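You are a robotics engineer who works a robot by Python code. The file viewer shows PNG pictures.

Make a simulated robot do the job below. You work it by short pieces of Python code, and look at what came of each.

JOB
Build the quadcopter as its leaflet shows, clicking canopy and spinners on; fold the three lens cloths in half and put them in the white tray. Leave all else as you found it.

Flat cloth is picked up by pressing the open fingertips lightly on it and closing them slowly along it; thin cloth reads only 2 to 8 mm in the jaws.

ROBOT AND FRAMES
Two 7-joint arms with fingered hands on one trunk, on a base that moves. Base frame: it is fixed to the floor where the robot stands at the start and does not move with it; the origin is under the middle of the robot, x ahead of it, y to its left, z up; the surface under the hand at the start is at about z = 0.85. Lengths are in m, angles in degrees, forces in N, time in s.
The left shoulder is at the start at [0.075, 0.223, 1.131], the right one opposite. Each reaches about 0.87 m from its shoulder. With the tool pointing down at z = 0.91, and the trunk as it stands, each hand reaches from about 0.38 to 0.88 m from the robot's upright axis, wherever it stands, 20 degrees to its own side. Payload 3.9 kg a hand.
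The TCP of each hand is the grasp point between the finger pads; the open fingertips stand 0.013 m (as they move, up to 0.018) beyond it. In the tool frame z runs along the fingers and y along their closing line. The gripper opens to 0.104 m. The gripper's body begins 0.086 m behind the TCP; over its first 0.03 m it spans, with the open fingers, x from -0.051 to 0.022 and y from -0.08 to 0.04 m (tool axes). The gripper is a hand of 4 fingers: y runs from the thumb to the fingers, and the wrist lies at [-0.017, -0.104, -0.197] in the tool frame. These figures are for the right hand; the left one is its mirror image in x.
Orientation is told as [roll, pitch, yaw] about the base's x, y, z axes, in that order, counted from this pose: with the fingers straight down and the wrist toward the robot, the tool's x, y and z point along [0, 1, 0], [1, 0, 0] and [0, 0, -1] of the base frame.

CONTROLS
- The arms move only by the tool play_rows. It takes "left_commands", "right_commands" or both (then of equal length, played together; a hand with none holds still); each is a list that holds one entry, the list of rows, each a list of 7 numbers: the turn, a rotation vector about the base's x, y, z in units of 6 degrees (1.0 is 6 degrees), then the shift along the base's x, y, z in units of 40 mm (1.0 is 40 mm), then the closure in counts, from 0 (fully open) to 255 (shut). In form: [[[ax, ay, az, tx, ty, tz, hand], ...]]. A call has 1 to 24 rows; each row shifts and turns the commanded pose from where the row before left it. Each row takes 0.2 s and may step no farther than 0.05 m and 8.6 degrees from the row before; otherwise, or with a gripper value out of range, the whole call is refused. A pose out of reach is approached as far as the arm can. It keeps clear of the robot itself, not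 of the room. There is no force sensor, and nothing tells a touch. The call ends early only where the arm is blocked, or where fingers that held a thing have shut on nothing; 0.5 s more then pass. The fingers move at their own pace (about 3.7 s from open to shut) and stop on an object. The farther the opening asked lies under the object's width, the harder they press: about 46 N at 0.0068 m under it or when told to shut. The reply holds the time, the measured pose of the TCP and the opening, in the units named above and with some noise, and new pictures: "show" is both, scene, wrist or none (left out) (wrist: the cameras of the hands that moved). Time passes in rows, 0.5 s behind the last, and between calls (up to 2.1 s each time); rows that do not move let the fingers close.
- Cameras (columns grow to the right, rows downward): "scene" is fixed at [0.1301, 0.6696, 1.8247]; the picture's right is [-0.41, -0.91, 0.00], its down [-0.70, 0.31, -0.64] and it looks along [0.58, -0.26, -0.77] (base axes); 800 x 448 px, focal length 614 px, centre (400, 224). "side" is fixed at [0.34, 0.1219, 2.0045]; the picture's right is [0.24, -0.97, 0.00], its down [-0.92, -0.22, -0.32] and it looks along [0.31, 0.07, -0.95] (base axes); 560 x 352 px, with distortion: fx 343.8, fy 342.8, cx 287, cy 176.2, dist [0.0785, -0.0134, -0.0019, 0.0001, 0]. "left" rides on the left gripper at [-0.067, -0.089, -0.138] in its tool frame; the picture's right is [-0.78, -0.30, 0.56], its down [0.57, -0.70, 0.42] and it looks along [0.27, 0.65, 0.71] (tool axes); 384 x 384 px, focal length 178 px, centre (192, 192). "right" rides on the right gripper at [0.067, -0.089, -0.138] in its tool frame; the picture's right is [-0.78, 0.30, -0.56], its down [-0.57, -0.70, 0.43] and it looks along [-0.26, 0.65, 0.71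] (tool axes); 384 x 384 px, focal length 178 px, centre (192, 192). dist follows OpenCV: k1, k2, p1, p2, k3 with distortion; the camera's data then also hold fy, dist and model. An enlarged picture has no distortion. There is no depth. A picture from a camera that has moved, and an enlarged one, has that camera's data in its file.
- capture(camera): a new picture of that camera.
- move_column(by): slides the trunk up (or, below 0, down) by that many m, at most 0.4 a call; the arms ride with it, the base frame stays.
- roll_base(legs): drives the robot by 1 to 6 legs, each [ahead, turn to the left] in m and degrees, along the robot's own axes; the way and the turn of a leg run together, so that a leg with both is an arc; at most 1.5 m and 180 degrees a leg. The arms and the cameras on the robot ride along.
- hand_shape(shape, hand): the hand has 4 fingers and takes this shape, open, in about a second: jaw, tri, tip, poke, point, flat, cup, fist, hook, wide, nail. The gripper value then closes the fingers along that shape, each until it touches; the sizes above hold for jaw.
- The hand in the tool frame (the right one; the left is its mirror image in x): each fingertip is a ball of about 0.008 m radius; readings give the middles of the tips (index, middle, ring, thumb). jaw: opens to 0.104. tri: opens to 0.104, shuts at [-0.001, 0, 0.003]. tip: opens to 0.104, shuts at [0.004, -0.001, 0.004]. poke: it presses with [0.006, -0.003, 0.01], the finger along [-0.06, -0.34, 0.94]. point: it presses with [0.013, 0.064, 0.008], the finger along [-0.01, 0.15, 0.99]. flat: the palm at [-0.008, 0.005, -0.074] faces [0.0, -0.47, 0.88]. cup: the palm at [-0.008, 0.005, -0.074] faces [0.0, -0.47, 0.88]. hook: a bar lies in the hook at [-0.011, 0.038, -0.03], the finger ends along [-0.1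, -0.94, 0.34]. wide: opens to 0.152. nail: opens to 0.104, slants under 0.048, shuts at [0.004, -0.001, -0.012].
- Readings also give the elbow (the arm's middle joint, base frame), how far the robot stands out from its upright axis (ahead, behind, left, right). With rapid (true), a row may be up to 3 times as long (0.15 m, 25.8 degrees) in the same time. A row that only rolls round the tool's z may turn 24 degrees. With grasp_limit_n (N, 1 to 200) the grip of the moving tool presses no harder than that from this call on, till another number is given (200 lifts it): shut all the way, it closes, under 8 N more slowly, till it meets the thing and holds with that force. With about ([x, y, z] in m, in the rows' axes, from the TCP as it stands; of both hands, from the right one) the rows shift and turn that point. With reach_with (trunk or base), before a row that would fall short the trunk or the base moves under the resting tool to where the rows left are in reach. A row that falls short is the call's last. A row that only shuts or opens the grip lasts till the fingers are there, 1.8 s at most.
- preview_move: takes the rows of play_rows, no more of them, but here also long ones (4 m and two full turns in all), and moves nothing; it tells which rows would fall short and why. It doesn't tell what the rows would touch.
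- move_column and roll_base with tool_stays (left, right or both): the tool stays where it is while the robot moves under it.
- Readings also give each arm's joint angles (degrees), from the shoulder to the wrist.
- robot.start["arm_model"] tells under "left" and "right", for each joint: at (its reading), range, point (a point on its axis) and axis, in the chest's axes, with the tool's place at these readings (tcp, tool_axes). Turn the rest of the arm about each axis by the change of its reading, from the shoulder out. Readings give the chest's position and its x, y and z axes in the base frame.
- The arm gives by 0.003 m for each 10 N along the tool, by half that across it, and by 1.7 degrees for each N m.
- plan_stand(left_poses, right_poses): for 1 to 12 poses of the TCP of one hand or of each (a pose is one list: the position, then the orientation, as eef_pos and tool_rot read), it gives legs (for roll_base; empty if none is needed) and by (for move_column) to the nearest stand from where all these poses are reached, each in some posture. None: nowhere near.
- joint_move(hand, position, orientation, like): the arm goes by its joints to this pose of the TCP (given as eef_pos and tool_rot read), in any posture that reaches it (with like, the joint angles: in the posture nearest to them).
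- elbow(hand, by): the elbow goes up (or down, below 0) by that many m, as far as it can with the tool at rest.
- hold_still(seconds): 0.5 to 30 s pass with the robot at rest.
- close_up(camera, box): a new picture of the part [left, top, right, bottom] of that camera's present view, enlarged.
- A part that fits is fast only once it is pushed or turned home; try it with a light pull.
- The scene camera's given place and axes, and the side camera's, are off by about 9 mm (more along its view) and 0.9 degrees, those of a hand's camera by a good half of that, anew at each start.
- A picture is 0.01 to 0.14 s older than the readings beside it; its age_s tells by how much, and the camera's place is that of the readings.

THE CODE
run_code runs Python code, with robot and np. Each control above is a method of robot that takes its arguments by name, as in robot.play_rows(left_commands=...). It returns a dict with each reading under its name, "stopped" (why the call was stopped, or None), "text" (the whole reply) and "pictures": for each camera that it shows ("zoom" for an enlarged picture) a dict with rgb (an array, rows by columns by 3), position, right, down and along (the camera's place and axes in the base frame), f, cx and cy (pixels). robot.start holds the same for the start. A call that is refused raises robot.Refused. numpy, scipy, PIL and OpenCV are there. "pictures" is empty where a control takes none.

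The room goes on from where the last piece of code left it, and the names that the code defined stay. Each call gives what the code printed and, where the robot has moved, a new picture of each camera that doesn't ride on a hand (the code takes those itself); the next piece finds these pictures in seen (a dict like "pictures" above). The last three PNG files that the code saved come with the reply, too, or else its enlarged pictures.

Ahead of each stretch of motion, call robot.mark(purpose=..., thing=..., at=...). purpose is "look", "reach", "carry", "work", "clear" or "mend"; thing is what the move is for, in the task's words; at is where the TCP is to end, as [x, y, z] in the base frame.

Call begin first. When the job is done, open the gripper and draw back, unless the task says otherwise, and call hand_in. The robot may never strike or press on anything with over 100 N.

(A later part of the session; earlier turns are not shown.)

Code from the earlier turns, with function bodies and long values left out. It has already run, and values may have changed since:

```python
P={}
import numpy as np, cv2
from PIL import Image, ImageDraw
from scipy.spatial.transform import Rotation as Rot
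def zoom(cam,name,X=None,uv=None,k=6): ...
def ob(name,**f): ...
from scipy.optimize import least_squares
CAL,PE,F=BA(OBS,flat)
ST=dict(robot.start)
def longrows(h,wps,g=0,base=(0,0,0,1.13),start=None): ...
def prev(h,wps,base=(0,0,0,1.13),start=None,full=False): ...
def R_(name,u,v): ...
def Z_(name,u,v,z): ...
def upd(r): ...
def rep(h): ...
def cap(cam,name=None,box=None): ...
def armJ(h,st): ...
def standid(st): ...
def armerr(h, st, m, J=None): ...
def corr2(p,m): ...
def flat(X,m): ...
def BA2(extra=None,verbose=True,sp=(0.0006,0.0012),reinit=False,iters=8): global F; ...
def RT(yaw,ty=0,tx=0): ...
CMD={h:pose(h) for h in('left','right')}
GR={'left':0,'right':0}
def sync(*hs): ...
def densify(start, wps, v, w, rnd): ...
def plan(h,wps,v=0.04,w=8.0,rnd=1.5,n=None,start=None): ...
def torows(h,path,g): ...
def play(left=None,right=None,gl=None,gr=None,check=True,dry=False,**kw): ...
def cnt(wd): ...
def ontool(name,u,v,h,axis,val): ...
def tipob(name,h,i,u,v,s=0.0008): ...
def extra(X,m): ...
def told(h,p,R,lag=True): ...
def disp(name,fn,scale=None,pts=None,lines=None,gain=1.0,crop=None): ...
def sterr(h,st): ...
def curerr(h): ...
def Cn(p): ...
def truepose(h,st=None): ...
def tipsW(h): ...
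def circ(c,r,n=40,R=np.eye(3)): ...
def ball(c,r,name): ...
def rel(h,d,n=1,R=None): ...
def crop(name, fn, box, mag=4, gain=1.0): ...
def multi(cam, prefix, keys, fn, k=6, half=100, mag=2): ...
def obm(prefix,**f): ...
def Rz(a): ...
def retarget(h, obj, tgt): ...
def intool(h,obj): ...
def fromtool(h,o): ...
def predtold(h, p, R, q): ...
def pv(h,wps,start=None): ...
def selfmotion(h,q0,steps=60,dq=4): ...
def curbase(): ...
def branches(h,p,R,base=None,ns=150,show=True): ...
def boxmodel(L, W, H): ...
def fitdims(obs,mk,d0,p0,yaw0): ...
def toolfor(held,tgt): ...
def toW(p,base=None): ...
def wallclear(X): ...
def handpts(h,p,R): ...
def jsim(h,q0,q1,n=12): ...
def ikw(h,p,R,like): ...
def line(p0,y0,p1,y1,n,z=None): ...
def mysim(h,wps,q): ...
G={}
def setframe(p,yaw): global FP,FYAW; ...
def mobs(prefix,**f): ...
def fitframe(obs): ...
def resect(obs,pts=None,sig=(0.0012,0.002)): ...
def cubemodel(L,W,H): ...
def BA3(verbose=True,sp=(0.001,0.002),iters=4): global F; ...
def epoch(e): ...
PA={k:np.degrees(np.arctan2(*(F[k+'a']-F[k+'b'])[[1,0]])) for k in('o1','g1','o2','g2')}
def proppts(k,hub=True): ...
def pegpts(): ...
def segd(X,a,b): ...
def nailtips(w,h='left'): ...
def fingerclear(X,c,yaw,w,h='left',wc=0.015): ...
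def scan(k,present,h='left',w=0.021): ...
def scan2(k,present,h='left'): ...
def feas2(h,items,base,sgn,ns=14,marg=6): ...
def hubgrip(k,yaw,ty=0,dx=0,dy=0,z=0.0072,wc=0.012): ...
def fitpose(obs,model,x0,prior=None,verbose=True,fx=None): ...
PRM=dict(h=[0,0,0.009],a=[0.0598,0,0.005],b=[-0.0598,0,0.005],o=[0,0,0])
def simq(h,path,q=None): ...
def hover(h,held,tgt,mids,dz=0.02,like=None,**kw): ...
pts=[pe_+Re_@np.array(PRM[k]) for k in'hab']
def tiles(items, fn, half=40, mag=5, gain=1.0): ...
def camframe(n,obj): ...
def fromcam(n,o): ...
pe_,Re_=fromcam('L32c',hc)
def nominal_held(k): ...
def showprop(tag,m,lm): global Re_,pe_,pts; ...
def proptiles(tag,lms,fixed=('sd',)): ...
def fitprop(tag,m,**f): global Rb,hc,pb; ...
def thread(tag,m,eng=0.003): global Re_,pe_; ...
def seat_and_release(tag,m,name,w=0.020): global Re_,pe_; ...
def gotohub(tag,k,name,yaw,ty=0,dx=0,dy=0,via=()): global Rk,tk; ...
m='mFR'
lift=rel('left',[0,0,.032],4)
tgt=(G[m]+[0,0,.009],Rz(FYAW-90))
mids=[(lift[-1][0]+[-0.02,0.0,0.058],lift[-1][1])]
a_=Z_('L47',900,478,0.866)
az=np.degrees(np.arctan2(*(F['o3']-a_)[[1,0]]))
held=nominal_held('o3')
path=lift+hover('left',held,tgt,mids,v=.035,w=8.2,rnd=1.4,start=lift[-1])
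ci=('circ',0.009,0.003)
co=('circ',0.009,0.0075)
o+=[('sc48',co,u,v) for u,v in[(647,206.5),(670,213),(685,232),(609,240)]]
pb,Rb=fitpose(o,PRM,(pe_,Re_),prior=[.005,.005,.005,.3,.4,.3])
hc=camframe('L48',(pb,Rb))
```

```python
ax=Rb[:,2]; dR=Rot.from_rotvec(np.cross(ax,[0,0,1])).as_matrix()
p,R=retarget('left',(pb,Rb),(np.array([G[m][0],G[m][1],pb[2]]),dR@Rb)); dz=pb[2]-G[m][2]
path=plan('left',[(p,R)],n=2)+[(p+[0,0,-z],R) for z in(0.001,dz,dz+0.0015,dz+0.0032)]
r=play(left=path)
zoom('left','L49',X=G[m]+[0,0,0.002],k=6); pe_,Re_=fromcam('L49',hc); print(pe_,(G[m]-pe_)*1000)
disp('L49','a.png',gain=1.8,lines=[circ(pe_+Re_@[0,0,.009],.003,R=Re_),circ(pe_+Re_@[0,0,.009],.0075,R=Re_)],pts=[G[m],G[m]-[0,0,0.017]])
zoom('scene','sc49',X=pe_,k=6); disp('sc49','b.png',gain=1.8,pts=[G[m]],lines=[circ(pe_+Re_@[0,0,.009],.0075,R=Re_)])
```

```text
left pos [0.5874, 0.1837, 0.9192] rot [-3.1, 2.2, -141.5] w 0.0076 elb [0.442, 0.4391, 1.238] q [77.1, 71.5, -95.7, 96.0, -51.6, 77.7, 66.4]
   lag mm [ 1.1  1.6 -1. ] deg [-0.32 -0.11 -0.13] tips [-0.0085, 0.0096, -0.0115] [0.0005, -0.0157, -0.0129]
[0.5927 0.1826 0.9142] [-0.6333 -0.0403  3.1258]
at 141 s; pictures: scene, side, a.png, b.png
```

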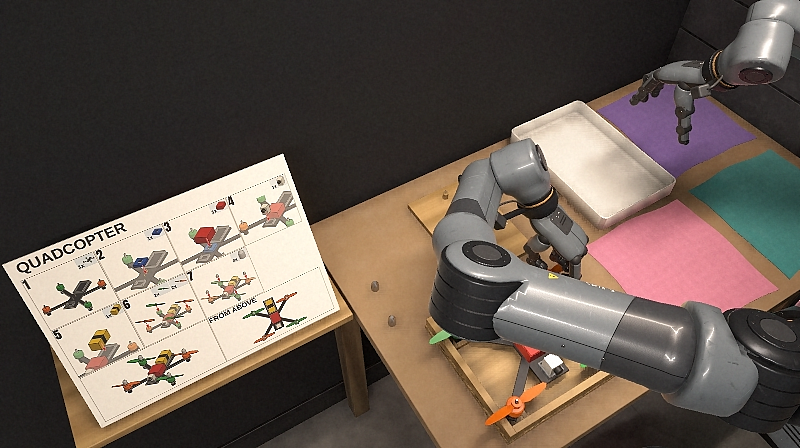

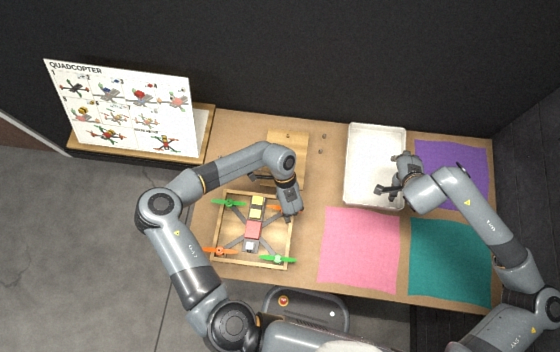

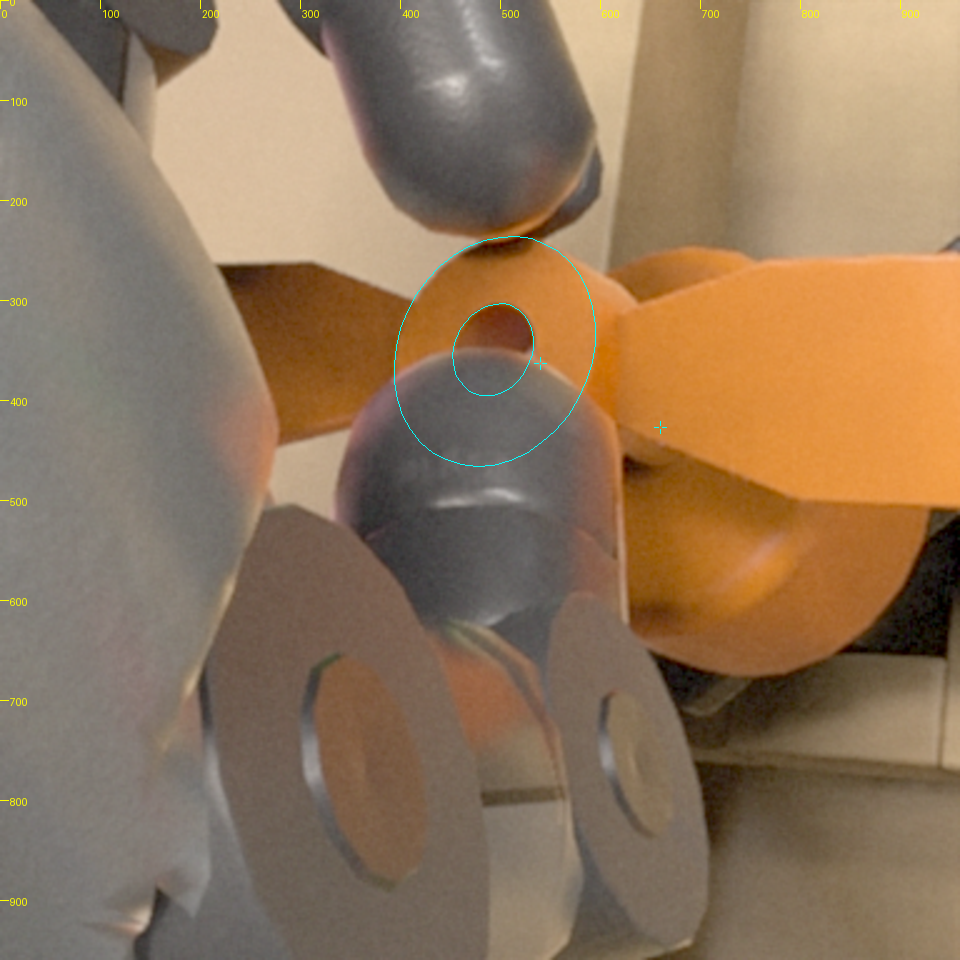

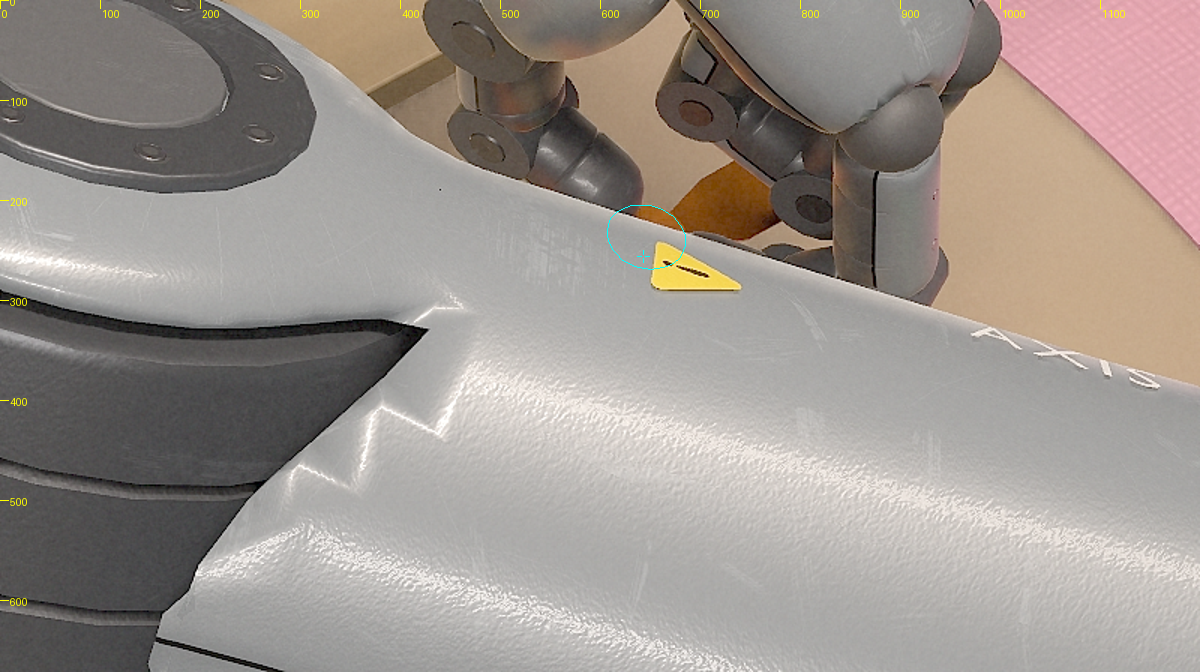

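```python
seat_and_release('50',m,'orange propeller',w=0.022)
zoom('left','L51',X=G[m]-[0,0,0.008],k=6); disp('L51','a.png',gain=1.8,pts=[G[m]],lines=[circ(G[m]-[0,0,.0078],.0075)])
zoom('scene','sc51',X=(F['sp1']+F['sp2'])/2,k=6); disp('sc51','c.png',gain=1.3,pts=[F['sp1'],F['sp2']])
```

```text
left pos [0.5869, 0.1831, 0.9064] rot [-3.1, 2.2, -141.5] w 0.0081 elb [0.4441, 0.4381, 1.232] q [76.0, 70.5, -96.0, 95.3, -52.2, 76.6, 65.9]
   lag mm [ 1.   1.1 -1.2] deg [-0.32 -0.11 -0.13] tips [-0.0079, 0.0096, -0.012] [0.0007, -0.0142, -0.0127]
[0.5921 0.182  0.9014]
left pos [0.5869, 0.1832, 0.9067] rot [-3.1, 2.3, -141.5] w 0.0227 elb [0.4441, 0.4381, 1.232] q [76.0, 70.6, -96.0, 95.3, -52.2, 76.6, 65.9]
   lag mm [ 1.   1.2 -0.9] deg [-0.26 -0.19 -0.13] tips [-0.0089, 0.0178, -0.0118] [0.0001, -0.0193, -0.0132]
at 144 s; pictures: scene, side, b.png, a.png, c.png
```

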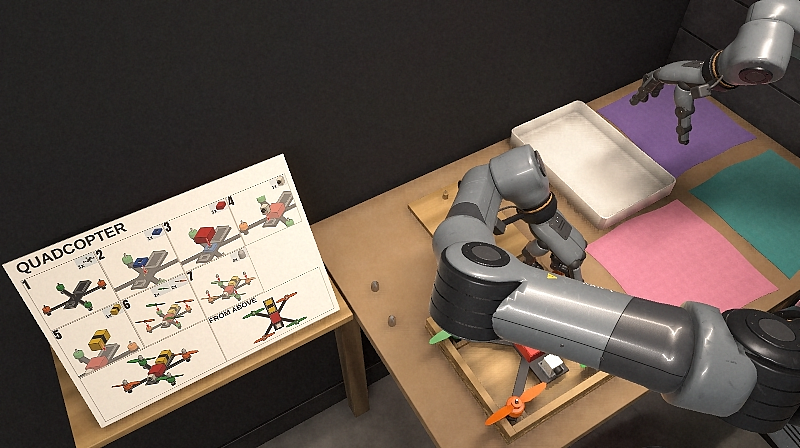

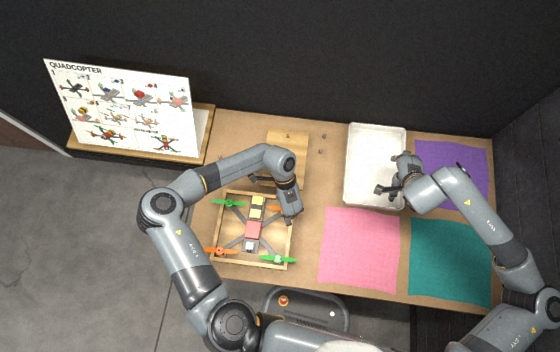

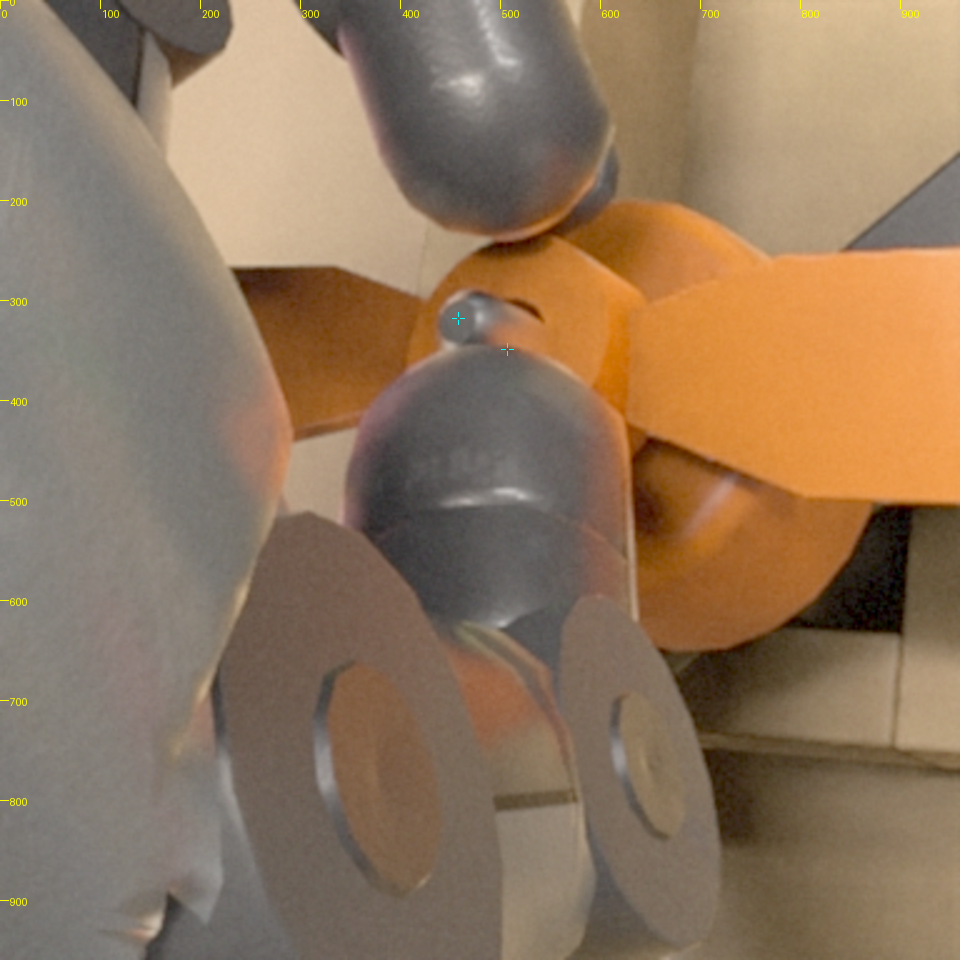

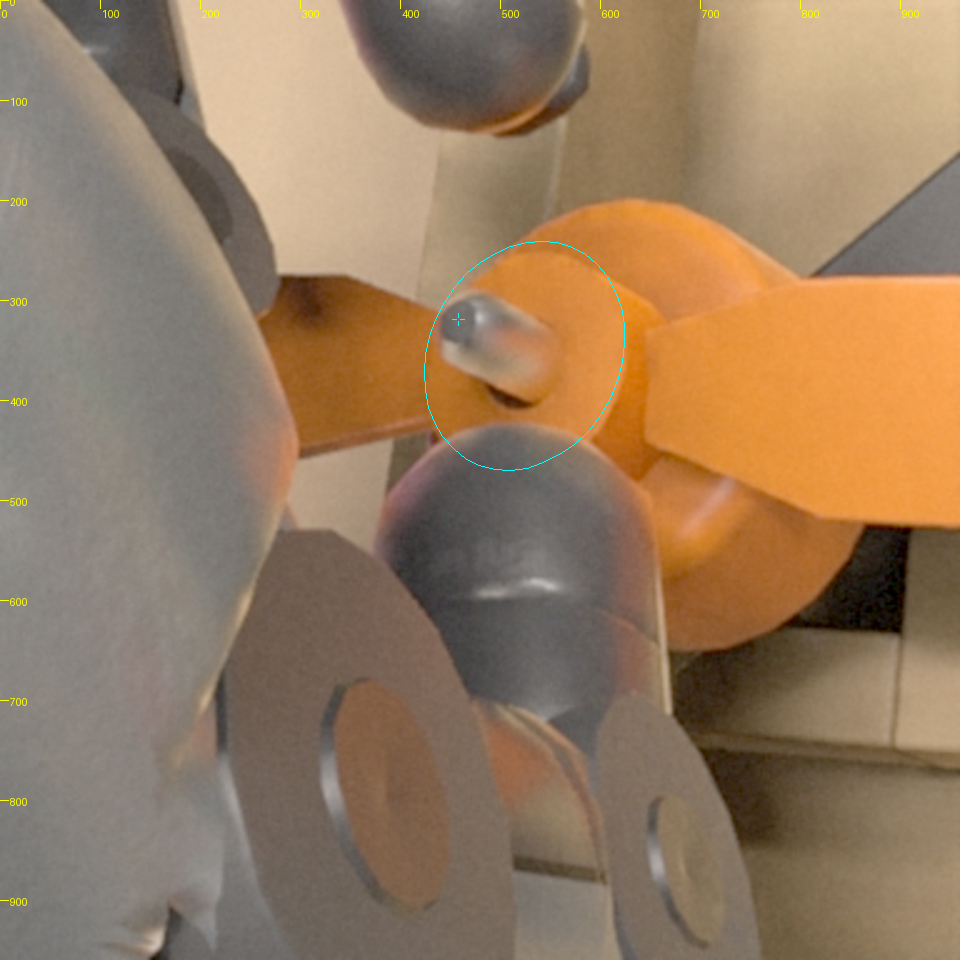

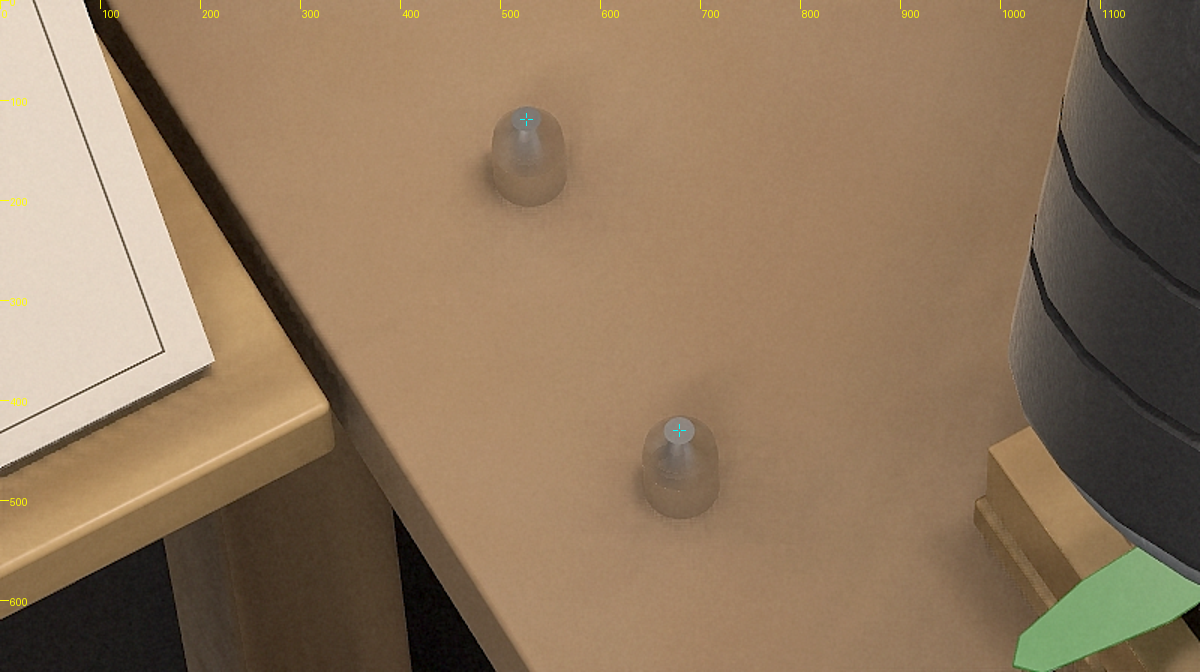

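```python
cap('scene','lf7',[130,235,335,350]); disp('lf7','a.png',scale=1.5)
def spl(pb_,Rb_=np.eye(3),prof=((0,.008),(.011,.008),(.0202,.003))): return [circ(pb_+Rb_@[0,0,z],r_,R=Rb_) for z,r_ in prof]
s=P['L39w']['scale']
disp('L39w','t.png',gain=1.3,lines=spl(F['sp3']-[0,0,.0202])[::2]+spl(F['sp4']-[0,0,.0202])[::2])
Image.open('t.png').crop((370,20,730,190)).resize((1260,595),Image.BICUBIC).save('b.png')
import os; os.remove('t.png')
crop('L39w','c.png',(370,20,730,190),mag=3.5,gain=1.0)
```

```text
at 144 s; pictures: a.png, b.png, c.png
```

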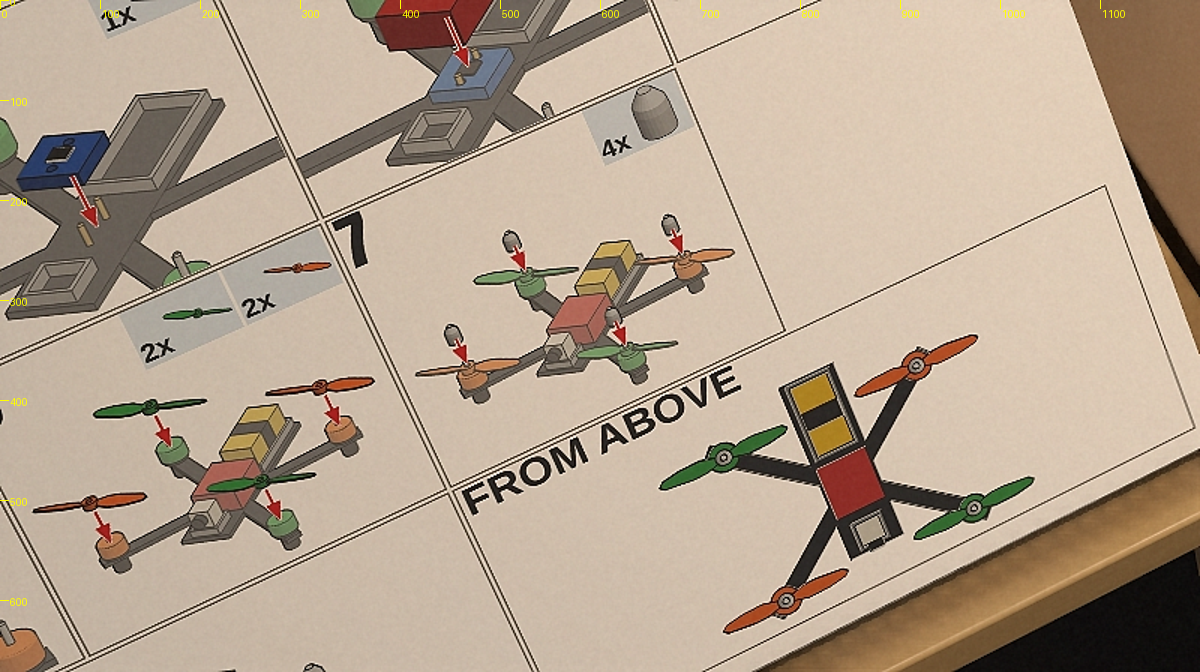

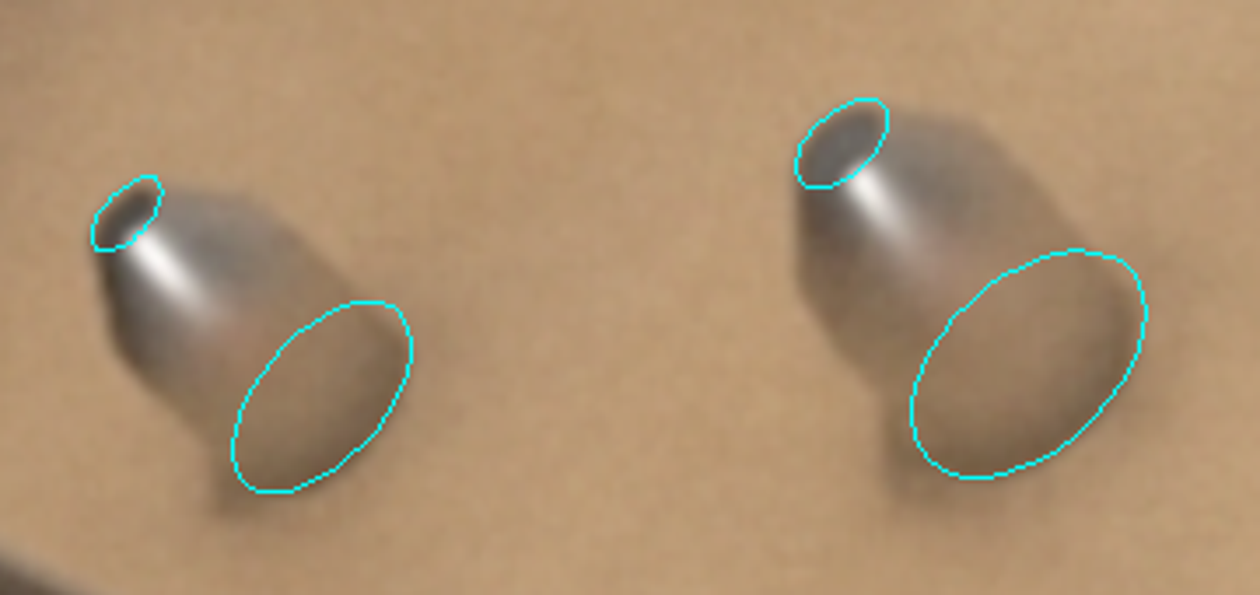

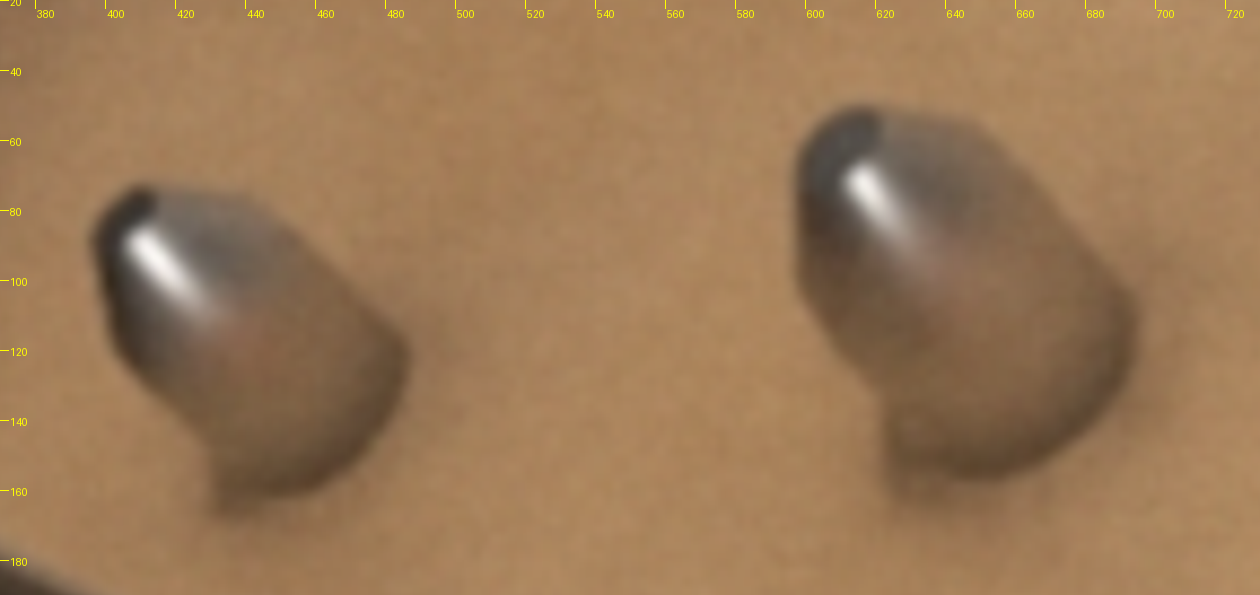

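```python
def spgrip(k,yaw,ty=0,z=0.0118,mid=(-0.004,-0.001)):
    R=RT(yaw,ty); return np.array([F[k][0],F[k][1],0.851+z-0.0035])-R@np.array([mid[0],mid[1],0.0035]),R
for k,yaws in(('sp4',(-90,-75,-60)),('sp3',(-60,-45,-30))):
  for yaw in yaws:
    tk,Rk=spgrip(k,yaw); p_,Rr=CMD['left']
    wps=[(p_+[0,0,.045],Rr),(tk+[0,0,.08],Rk),(tk,Rk)]
    print(k,yaw,pv('left',wps),simq('left',plan('left',wps[:3])).round(0),wallclear(handpts('left',tk,Rk)).min().round(3))
robot.mark(purpose='clear',thing='orange propeller',at=[0.59,0.18,0.955])
r=play(left=rel('left',[0.004,0,0.05],2))
r=upd(robot.hand_shape(shape='tip',hand='left')); GR['left']=0
print(ST['left_fingertips'],ST['left_eef_pos'])
```

```text
sp4 -90 every row is in reach [ 73.  27. -96.  20. -30.  70.  80.] 0.091
sp4 -75 every row is in reach [ 73.  39. -95.  42. -34.  53.  98.] 0.071
sp4 -60 every row is in reach [ 74.  45. -97.  54. -38.  39. 116.] 0.056
sp3 -60 every row is in reach [  76.   20. -130.   12.    7.   55.   99.] -0.006
sp3 -45 every row is in reach [  75.   33. -100.   34.  -36.   38.  126.] -0.015
sp3 -30 every row is in reach [  81.   37. -109.   45.  -44.   27.  153.] -0.019
left pos [0.5908, 0.1831, 0.9567] rot [-3.0, 2.3, -141.6] w 0.0227 elb [0.4359, 0.442, 1.2509] q [79.7, 73.4, -93.5, 97.2, -50.2, 81.5, 68.2]
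   lag mm [ 0.9  1.1 -0.9] deg [-0.33 -0.25 -0.24] tips [-0.0089, 0.0178, -0.0118] [0.0001, -0.0193, -0.0132]
[[-0.0118, 0.0574, 0.0032], [0.0116, -0.0041, -0.0454], [0.0297, -0.0075, -0.0534], [0.0004, -0.0595, 0.002]] [0.5908, 0.1832, 0.9563]
at 146 s; pictures: scene, side
```

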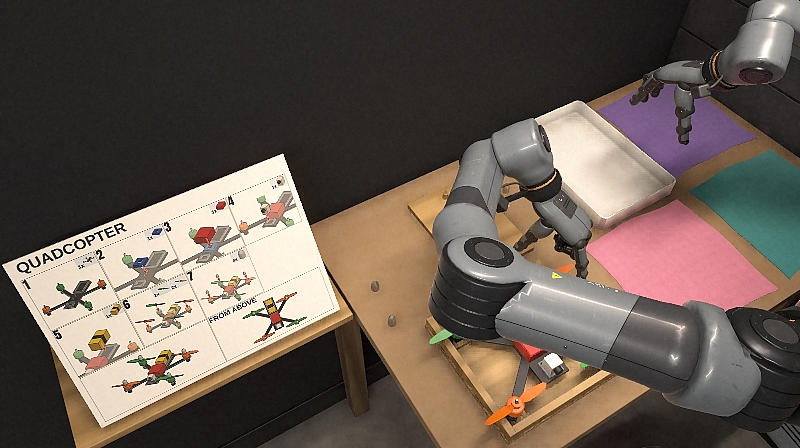

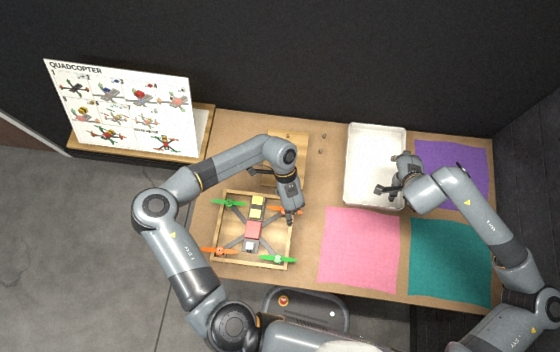

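```python
def gotosp(tag,k,yaw,ty=0,tx=0,via=(),w=0.024,up=0.0,Rk_=None):
    global tk,Rk
    Rk=RT(yaw,ty,tx) if Rk_ is None else Rk_
    tk=np.array([F[k][0],F[k][1],0.851+0.0083])-Rk@np.array([-0.004,-0.001,0.0035])
    p0,Rr=CMD['left']; mids=([(p0+[0,0,up],Rr)] if up else [])+list(via)
    q=simq('left',plan('left',mids+[(tk+[0,0,0.09],Rk),(tk,Rk)])); p,R=predtold('left',tk,Rk,q)
    robot.mark(purpose='reach',thing='spinner',at=list(map(float,tk.round(3))))
    path=plan('left',mids+[(p+[-0.03,0.0,0.09],R),(p+[0,0,0.036],R)],v=0.032,w=7.5,rnd=1.4); t=pv('left',path[::2]+[(p,R)]); print(len(path),t); assert t.startswith('every')
    r=play(left=path,gl=cnt(w)); T=tipsW('left')
    zoom('left','L'+tag,X=F[k]+[0,0,0.004],k=4); disp('L'+tag,'a.png',gain=1.2,pts=[F[k]],lines=[ball(T[0],0.007,'L'+tag),ball(T[3],0.008,'L'+tag)]+spl(F[k]-[0,0,.0202])[::2])
gotosp('52','sp4',-65)
print(ST['left_fingertips'])
```

```text
14 every row is in reach
left pos [0.8412, 0.1173, 0.8985] rot [-1.3, -0.4, -64.6] w 0.0232 elb [0.51, 0.352, 1.189] q [76.2, 47.4, -95.6, 54.8, -37.4, 45.4, 113.1]
   lag mm [-0.3  0.7 -1.3] deg [ 0.06 -0.08 -0.19] tips [-0.0081, 0.0192, 0.0031] [0.0007, -0.0212, 0.0029]
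[[-0.0081, 0.0192, 0.0031], [0.0116, -0.0041, -0.0454], [0.0297, -0.0075, -0.0534], [0.0007, -0.0212, 0.0029]]
at 149 s; pictures: scene, side, a.png
```

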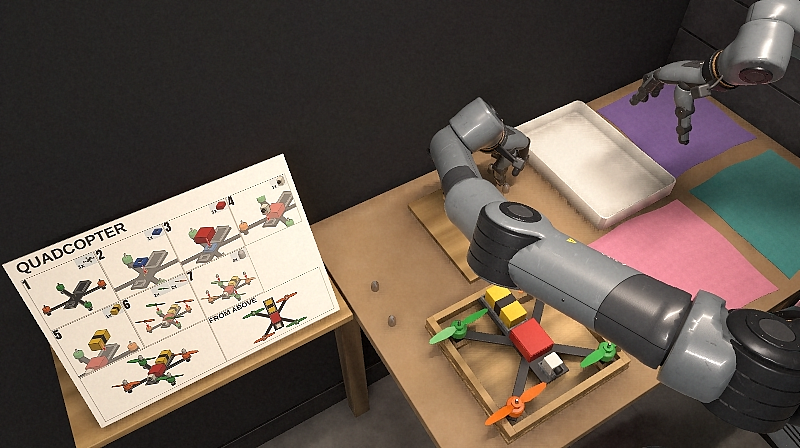

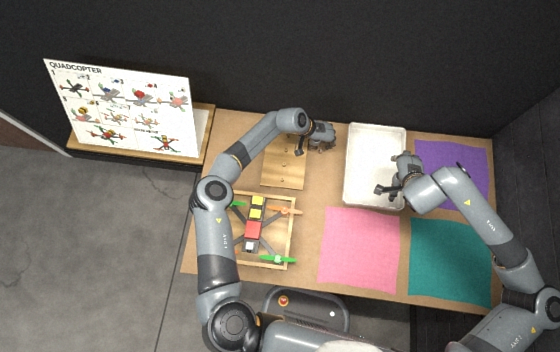

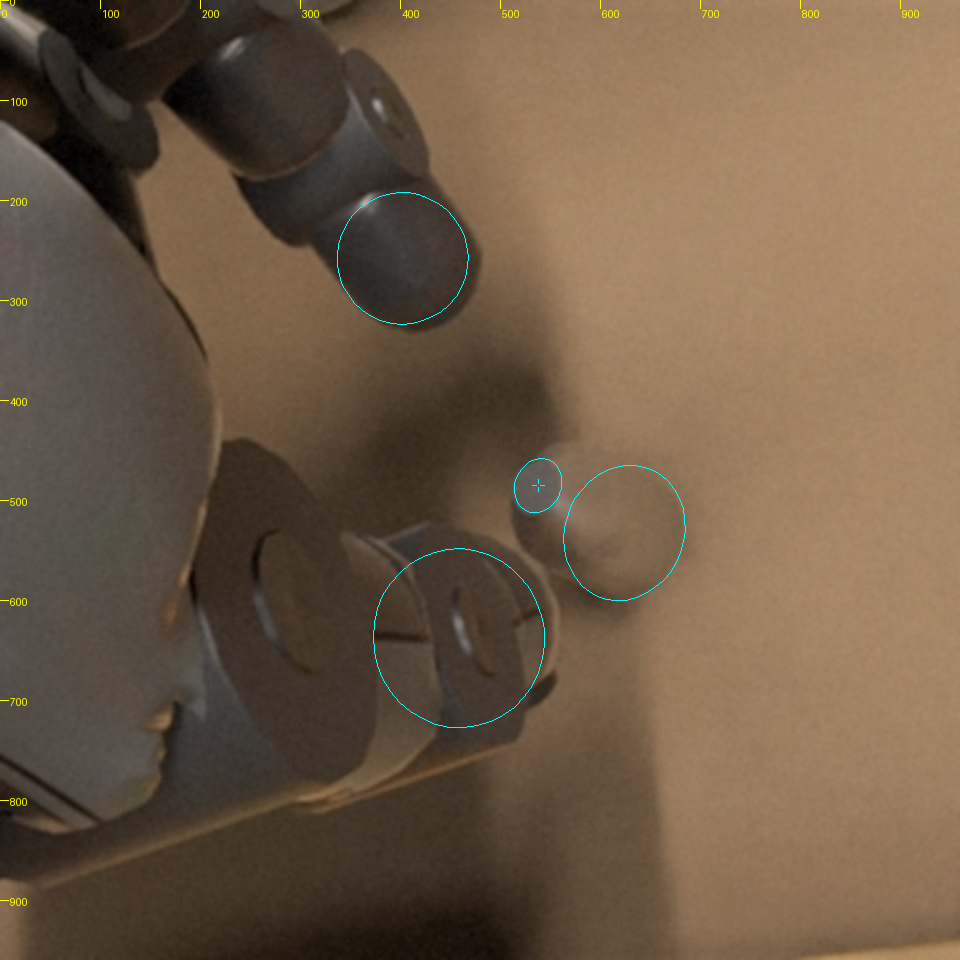

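```python
ob('L52',sp4=(538.5,485.5)); BA3(verbose=False)
multi('scene','sc52',['mNL2','mNR2','mFL2'],'b.png',half=60,mag=3)
multi('side','sd52',['mNR2','mFR2'],'c.png',half=60,mag=3)
tk=np.array([F['sp4'][0],F['sp4'][1],0.851+0.0083])-Rk@np.array([-0.004,-0.001,0.0035])
p,R=told('left',tk,Rk); pp=p+[-0.0012,-0.0003,-0.0006]
r=play(left=plan('left',[(pp+[0,0,.028],R),(pp,R)],v=.010,rnd=.8))
T=tipsW('left'); print(T[[0,3]]-F['sp4'], (T[0]+T[3])/2-F['sp4'], T[[0,3],2]-0.851)
zoom('left','L53',X=F['sp4']-[0,0,0.01],k=6); disp('L53','a.png',gain=1.6,lines=[ball(T[0],0.007,'L53'),ball(T[3],0.008,'L53')]+spl(F['sp4']-[0,0,.0202])[::2])
```

```text
left pos [0.8419, 0.117, 0.8641] rot [-1.3, -0.5, -64.5] w 0.0235 elb [0.5118, 0.3431, 1.1681] q [72.8, 44.3, -95.1, 51.1, -36.5, 44.1, 109.9]
   lag mm [ 0.7  1.8 -0.6] deg [-0.03 -0.12 -0.03] tips [-0.0081, 0.0192, 0.0031] [0.0007, -0.0212, 0.0029]
[[ 0.0045 -0.0195 -0.0114]
 [-0.0045  0.0209 -0.0113]] [-0.      0.0007 -0.0114] [0.0089 0.009 ]
at 150 s; pictures: scene, side, b.png, c.png, a.png
```

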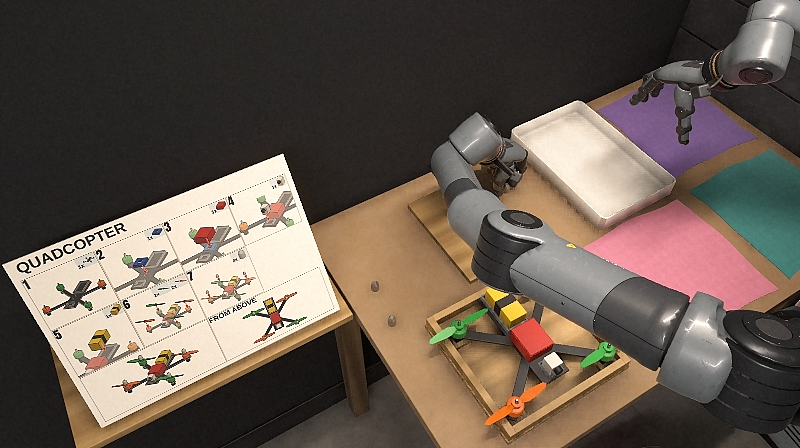

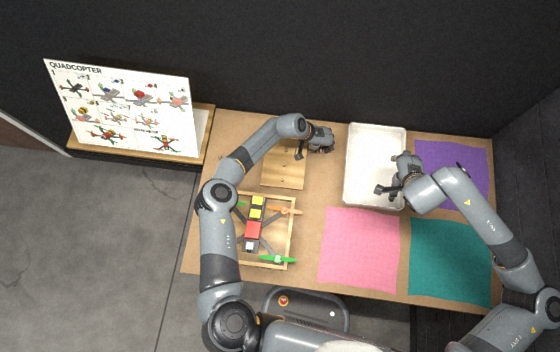

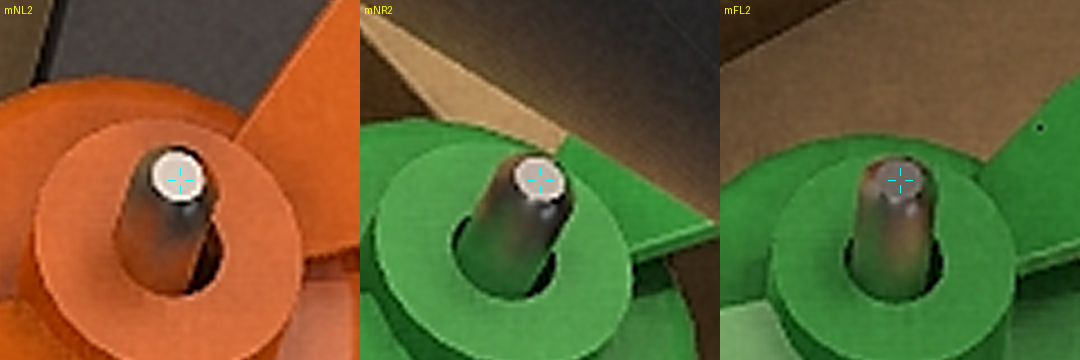

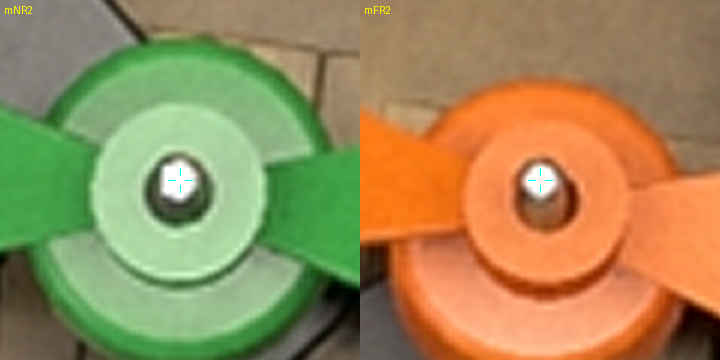

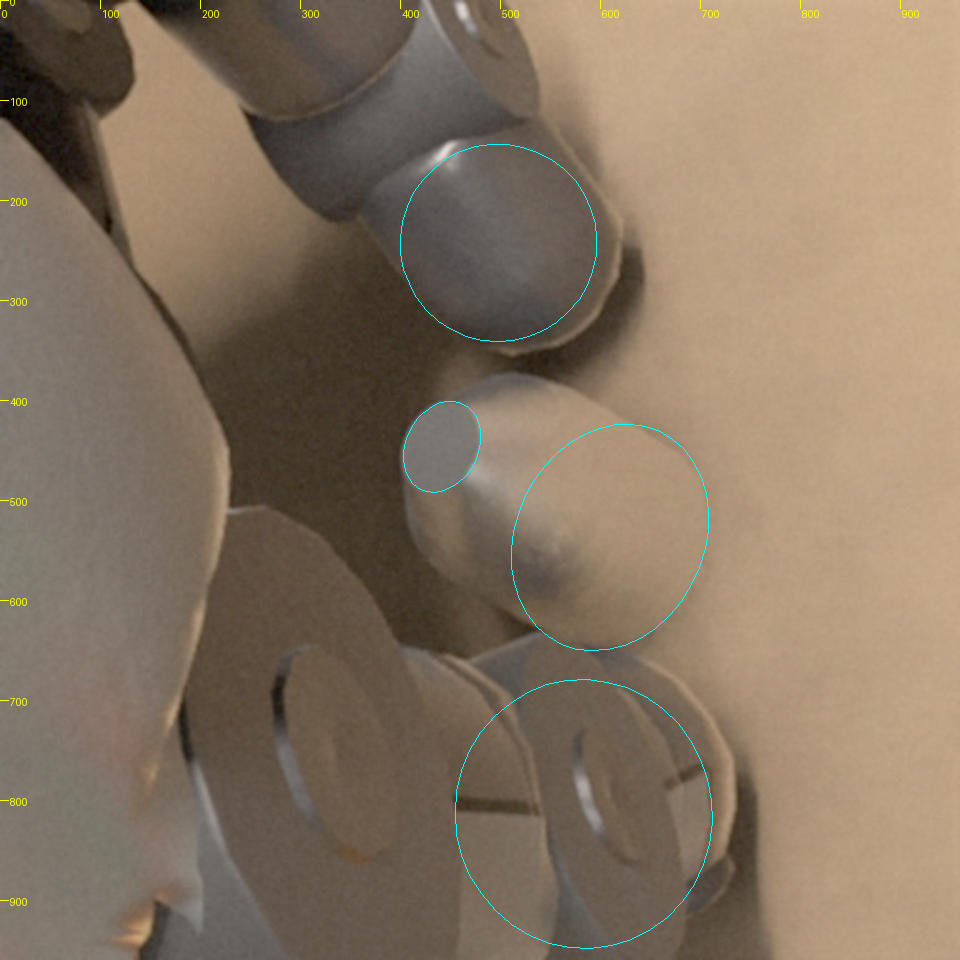

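```python
r=play(left=rel('left',[0.0002,-0.0005,-0.0005],1)*3,gl=[GR['left'],255,255],grasp_limit_n=10)
T=tipsW('left'); print(T[[0,3]]-F['sp4'], (T[0]+T[3])/2-F['sp4'], T[[0,3],2]-0.851)
zoom('left','L54',X=F['sp4']-[0,0,0.01],k=6); disp('L54','a.png',gain=1.6,lines=[ball(T[0],0.007,'L54'),ball(T[3],0.008,'L54')]+spl(F['sp4']-[0,0,.0202])[::2])
zoom('scene','sc54',X=F['sp4']-[0,0,0.01],k=6); disp('sc54','b.png',gain=1.6,lines=spl(F['sp4']-[0,0,.0202])[::2])
```

```text
left pos [0.8416, 0.1158, 0.8638] rot [-1.3, -0.5, -64.5] w 0.0095 elb [0.5118, 0.3431, 1.1681] q [72.8, 44.2, -95.1, 51.1, -36.6, 44.0, 109.9]
   lag mm [ 0.2  1.1 -0.4] deg [-0.03 -0.12 -0.03] tips [-0.0073, 0.0108, 0.0042] [0.0009, -0.0127, 0.0029]
[[ 0.0014 -0.0127 -0.0128]
 [-0.0011  0.012  -0.0116]] [ 0.0002 -0.0004 -0.0122] [0.0075 0.0088]
at 152 s; pictures: scene, side, a.png, b.png
```

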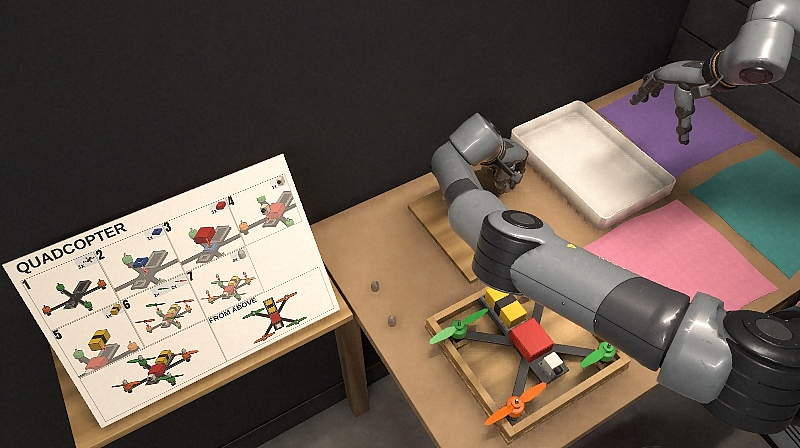

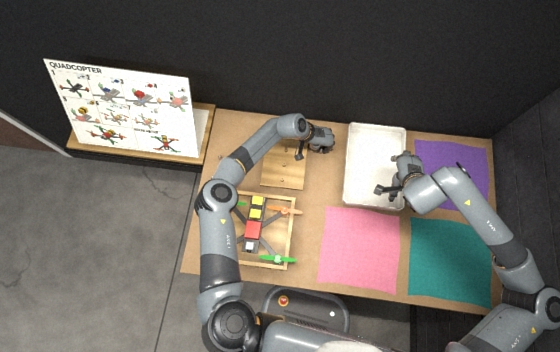

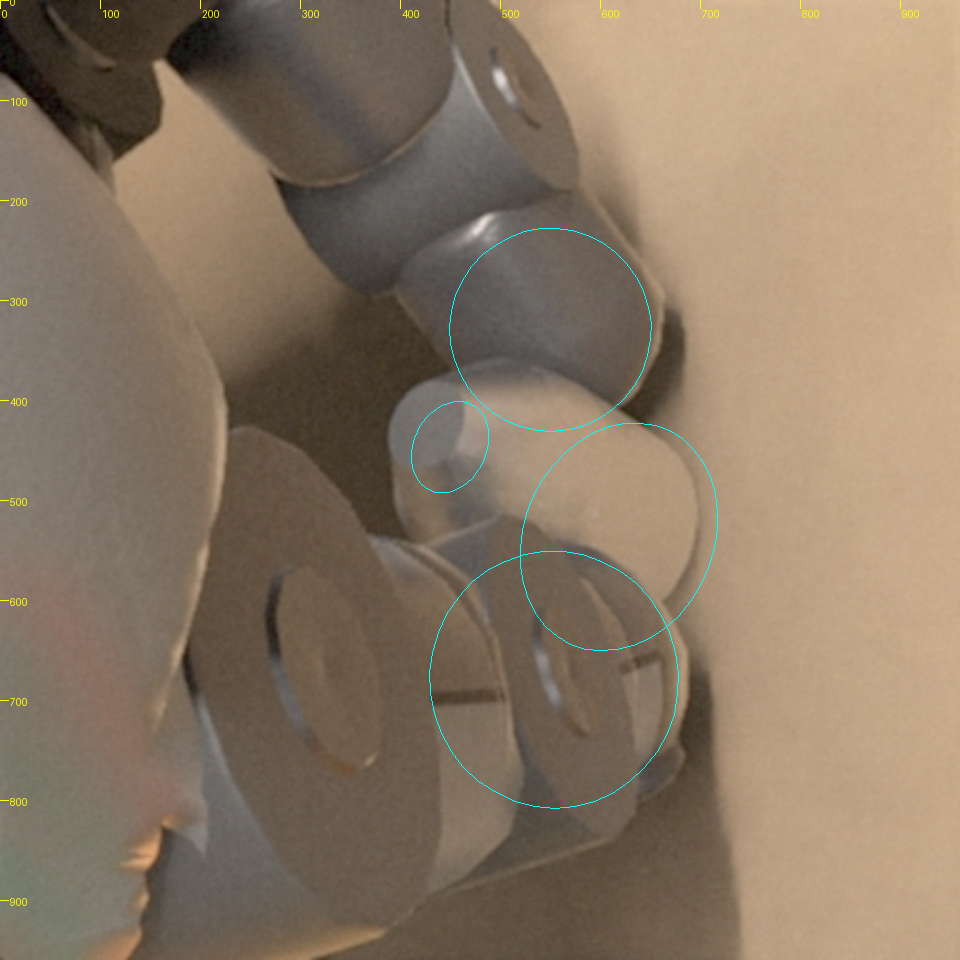

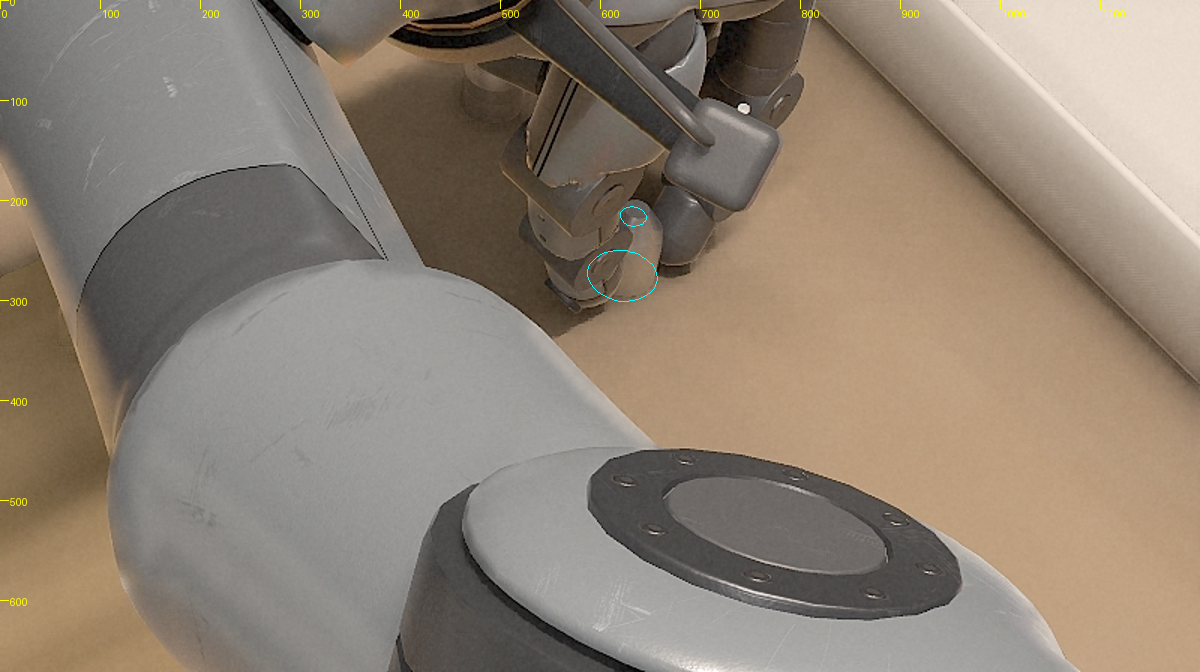

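```python
PROF=[0.008,0.010,0.0065,0.0145,0.003,0.0202]
def sdf2(r_,z_,pr):
    V=np.array([[-pr[0],0],[pr[0],0],[pr[0],pr[1]],[pr[2],pr[3]],[pr[4],pr[5]],[-pr[4],pr[5]]]); Q=np.stack([r_,z_],-1); d=np.full(r_.shape,1.0); ins=np.ones(r_.shape,bool)
    for a,b in zip(V[:-1],V[1:]):
        e=b-a; w_=Q-a; t=np.clip(w_@e/(e@e),0,1); d=np.minimum(d,np.linalg.norm(w_-t[...,None]*e,axis=-1)); ins&=(e[0]*w_[...,1]-e[1]*w_[...,0])>0
    return np.where(ins,-d,d)
def silres(rays,p,R,pr=None):
    pr=PROF if pr is None else pr; out=[]
    for o,d in rays:
        o=R.T@(o-p); d=R.T@d/np.linalg.norm(d); t0=([0,0,0.01]-o)@d; X=o+np.outer(t0+np.linspace(-.016,.016,641),d)
        out.append(sdf2(np.hypot(X[:,0],X[:,1]),X[:,2],pr).min())
    return np.array(out)
cal=[('L53','sp4',[(403,480),(412,530),(430,558),(470,590),(520,620),(470,388),(505,375),(540,378),(580,395),(620,417),(660,435)]),
('L39w','sp4',[(598,80),(598,100),(610,120),(622,131),(632,52),(648,55),(664,70),(680,89),(694,110),(690,133),(670,151),(650,157)]),
('L39w','sp3',[(399,103),(402,118),(412,131),(424,141),(425,73.5),(440,75.5),(455,88),(470,103),(486,120),(480,143),(462,159)])]
rr=[([R_(n,u,v) for u,v in L],F[k]-[0,0,0.0202]) for n,k,L in cal]
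f_=lambda x:np.r_[np.concatenate([silres(ry,p_+[0,0,x[6]],np.eye(3),list(x[:5])+[0.0202-x[6]]) for ry,p_ in rr])*1e4,(x[:5]-PROF[:5])*1e3,x[5]*1e3,x[6]*2e3]
s=least_squares(f_,np.r_[PROF[:5],0,0],x_scale=1e-3,diff_step=None); print(s.x,(s.fun[:34]/10).round(2))
crop('L54','a.png',(370,330,730,640),mag=3,gain=1.2)
```

```text
[ 0.0073  0.0099  0.0072  0.0144  0.003   0.     -0.001 ] [ 0.22  0.18 -0.08  0.11  0.42  0.03 -0.01 -0.13  0.03  0.11  0.47  0.05  0.21  0.33 -0.03 -0.2  -0.25 -0.4  -0.29 -0.33  0.02 -0.03  0.19  0.17  0.24  0.42
  0.24 -0.28 -0.28 -0.54 -0.62 -0.29  0.03  0.14]
at 152 s; pictures: a.png
```

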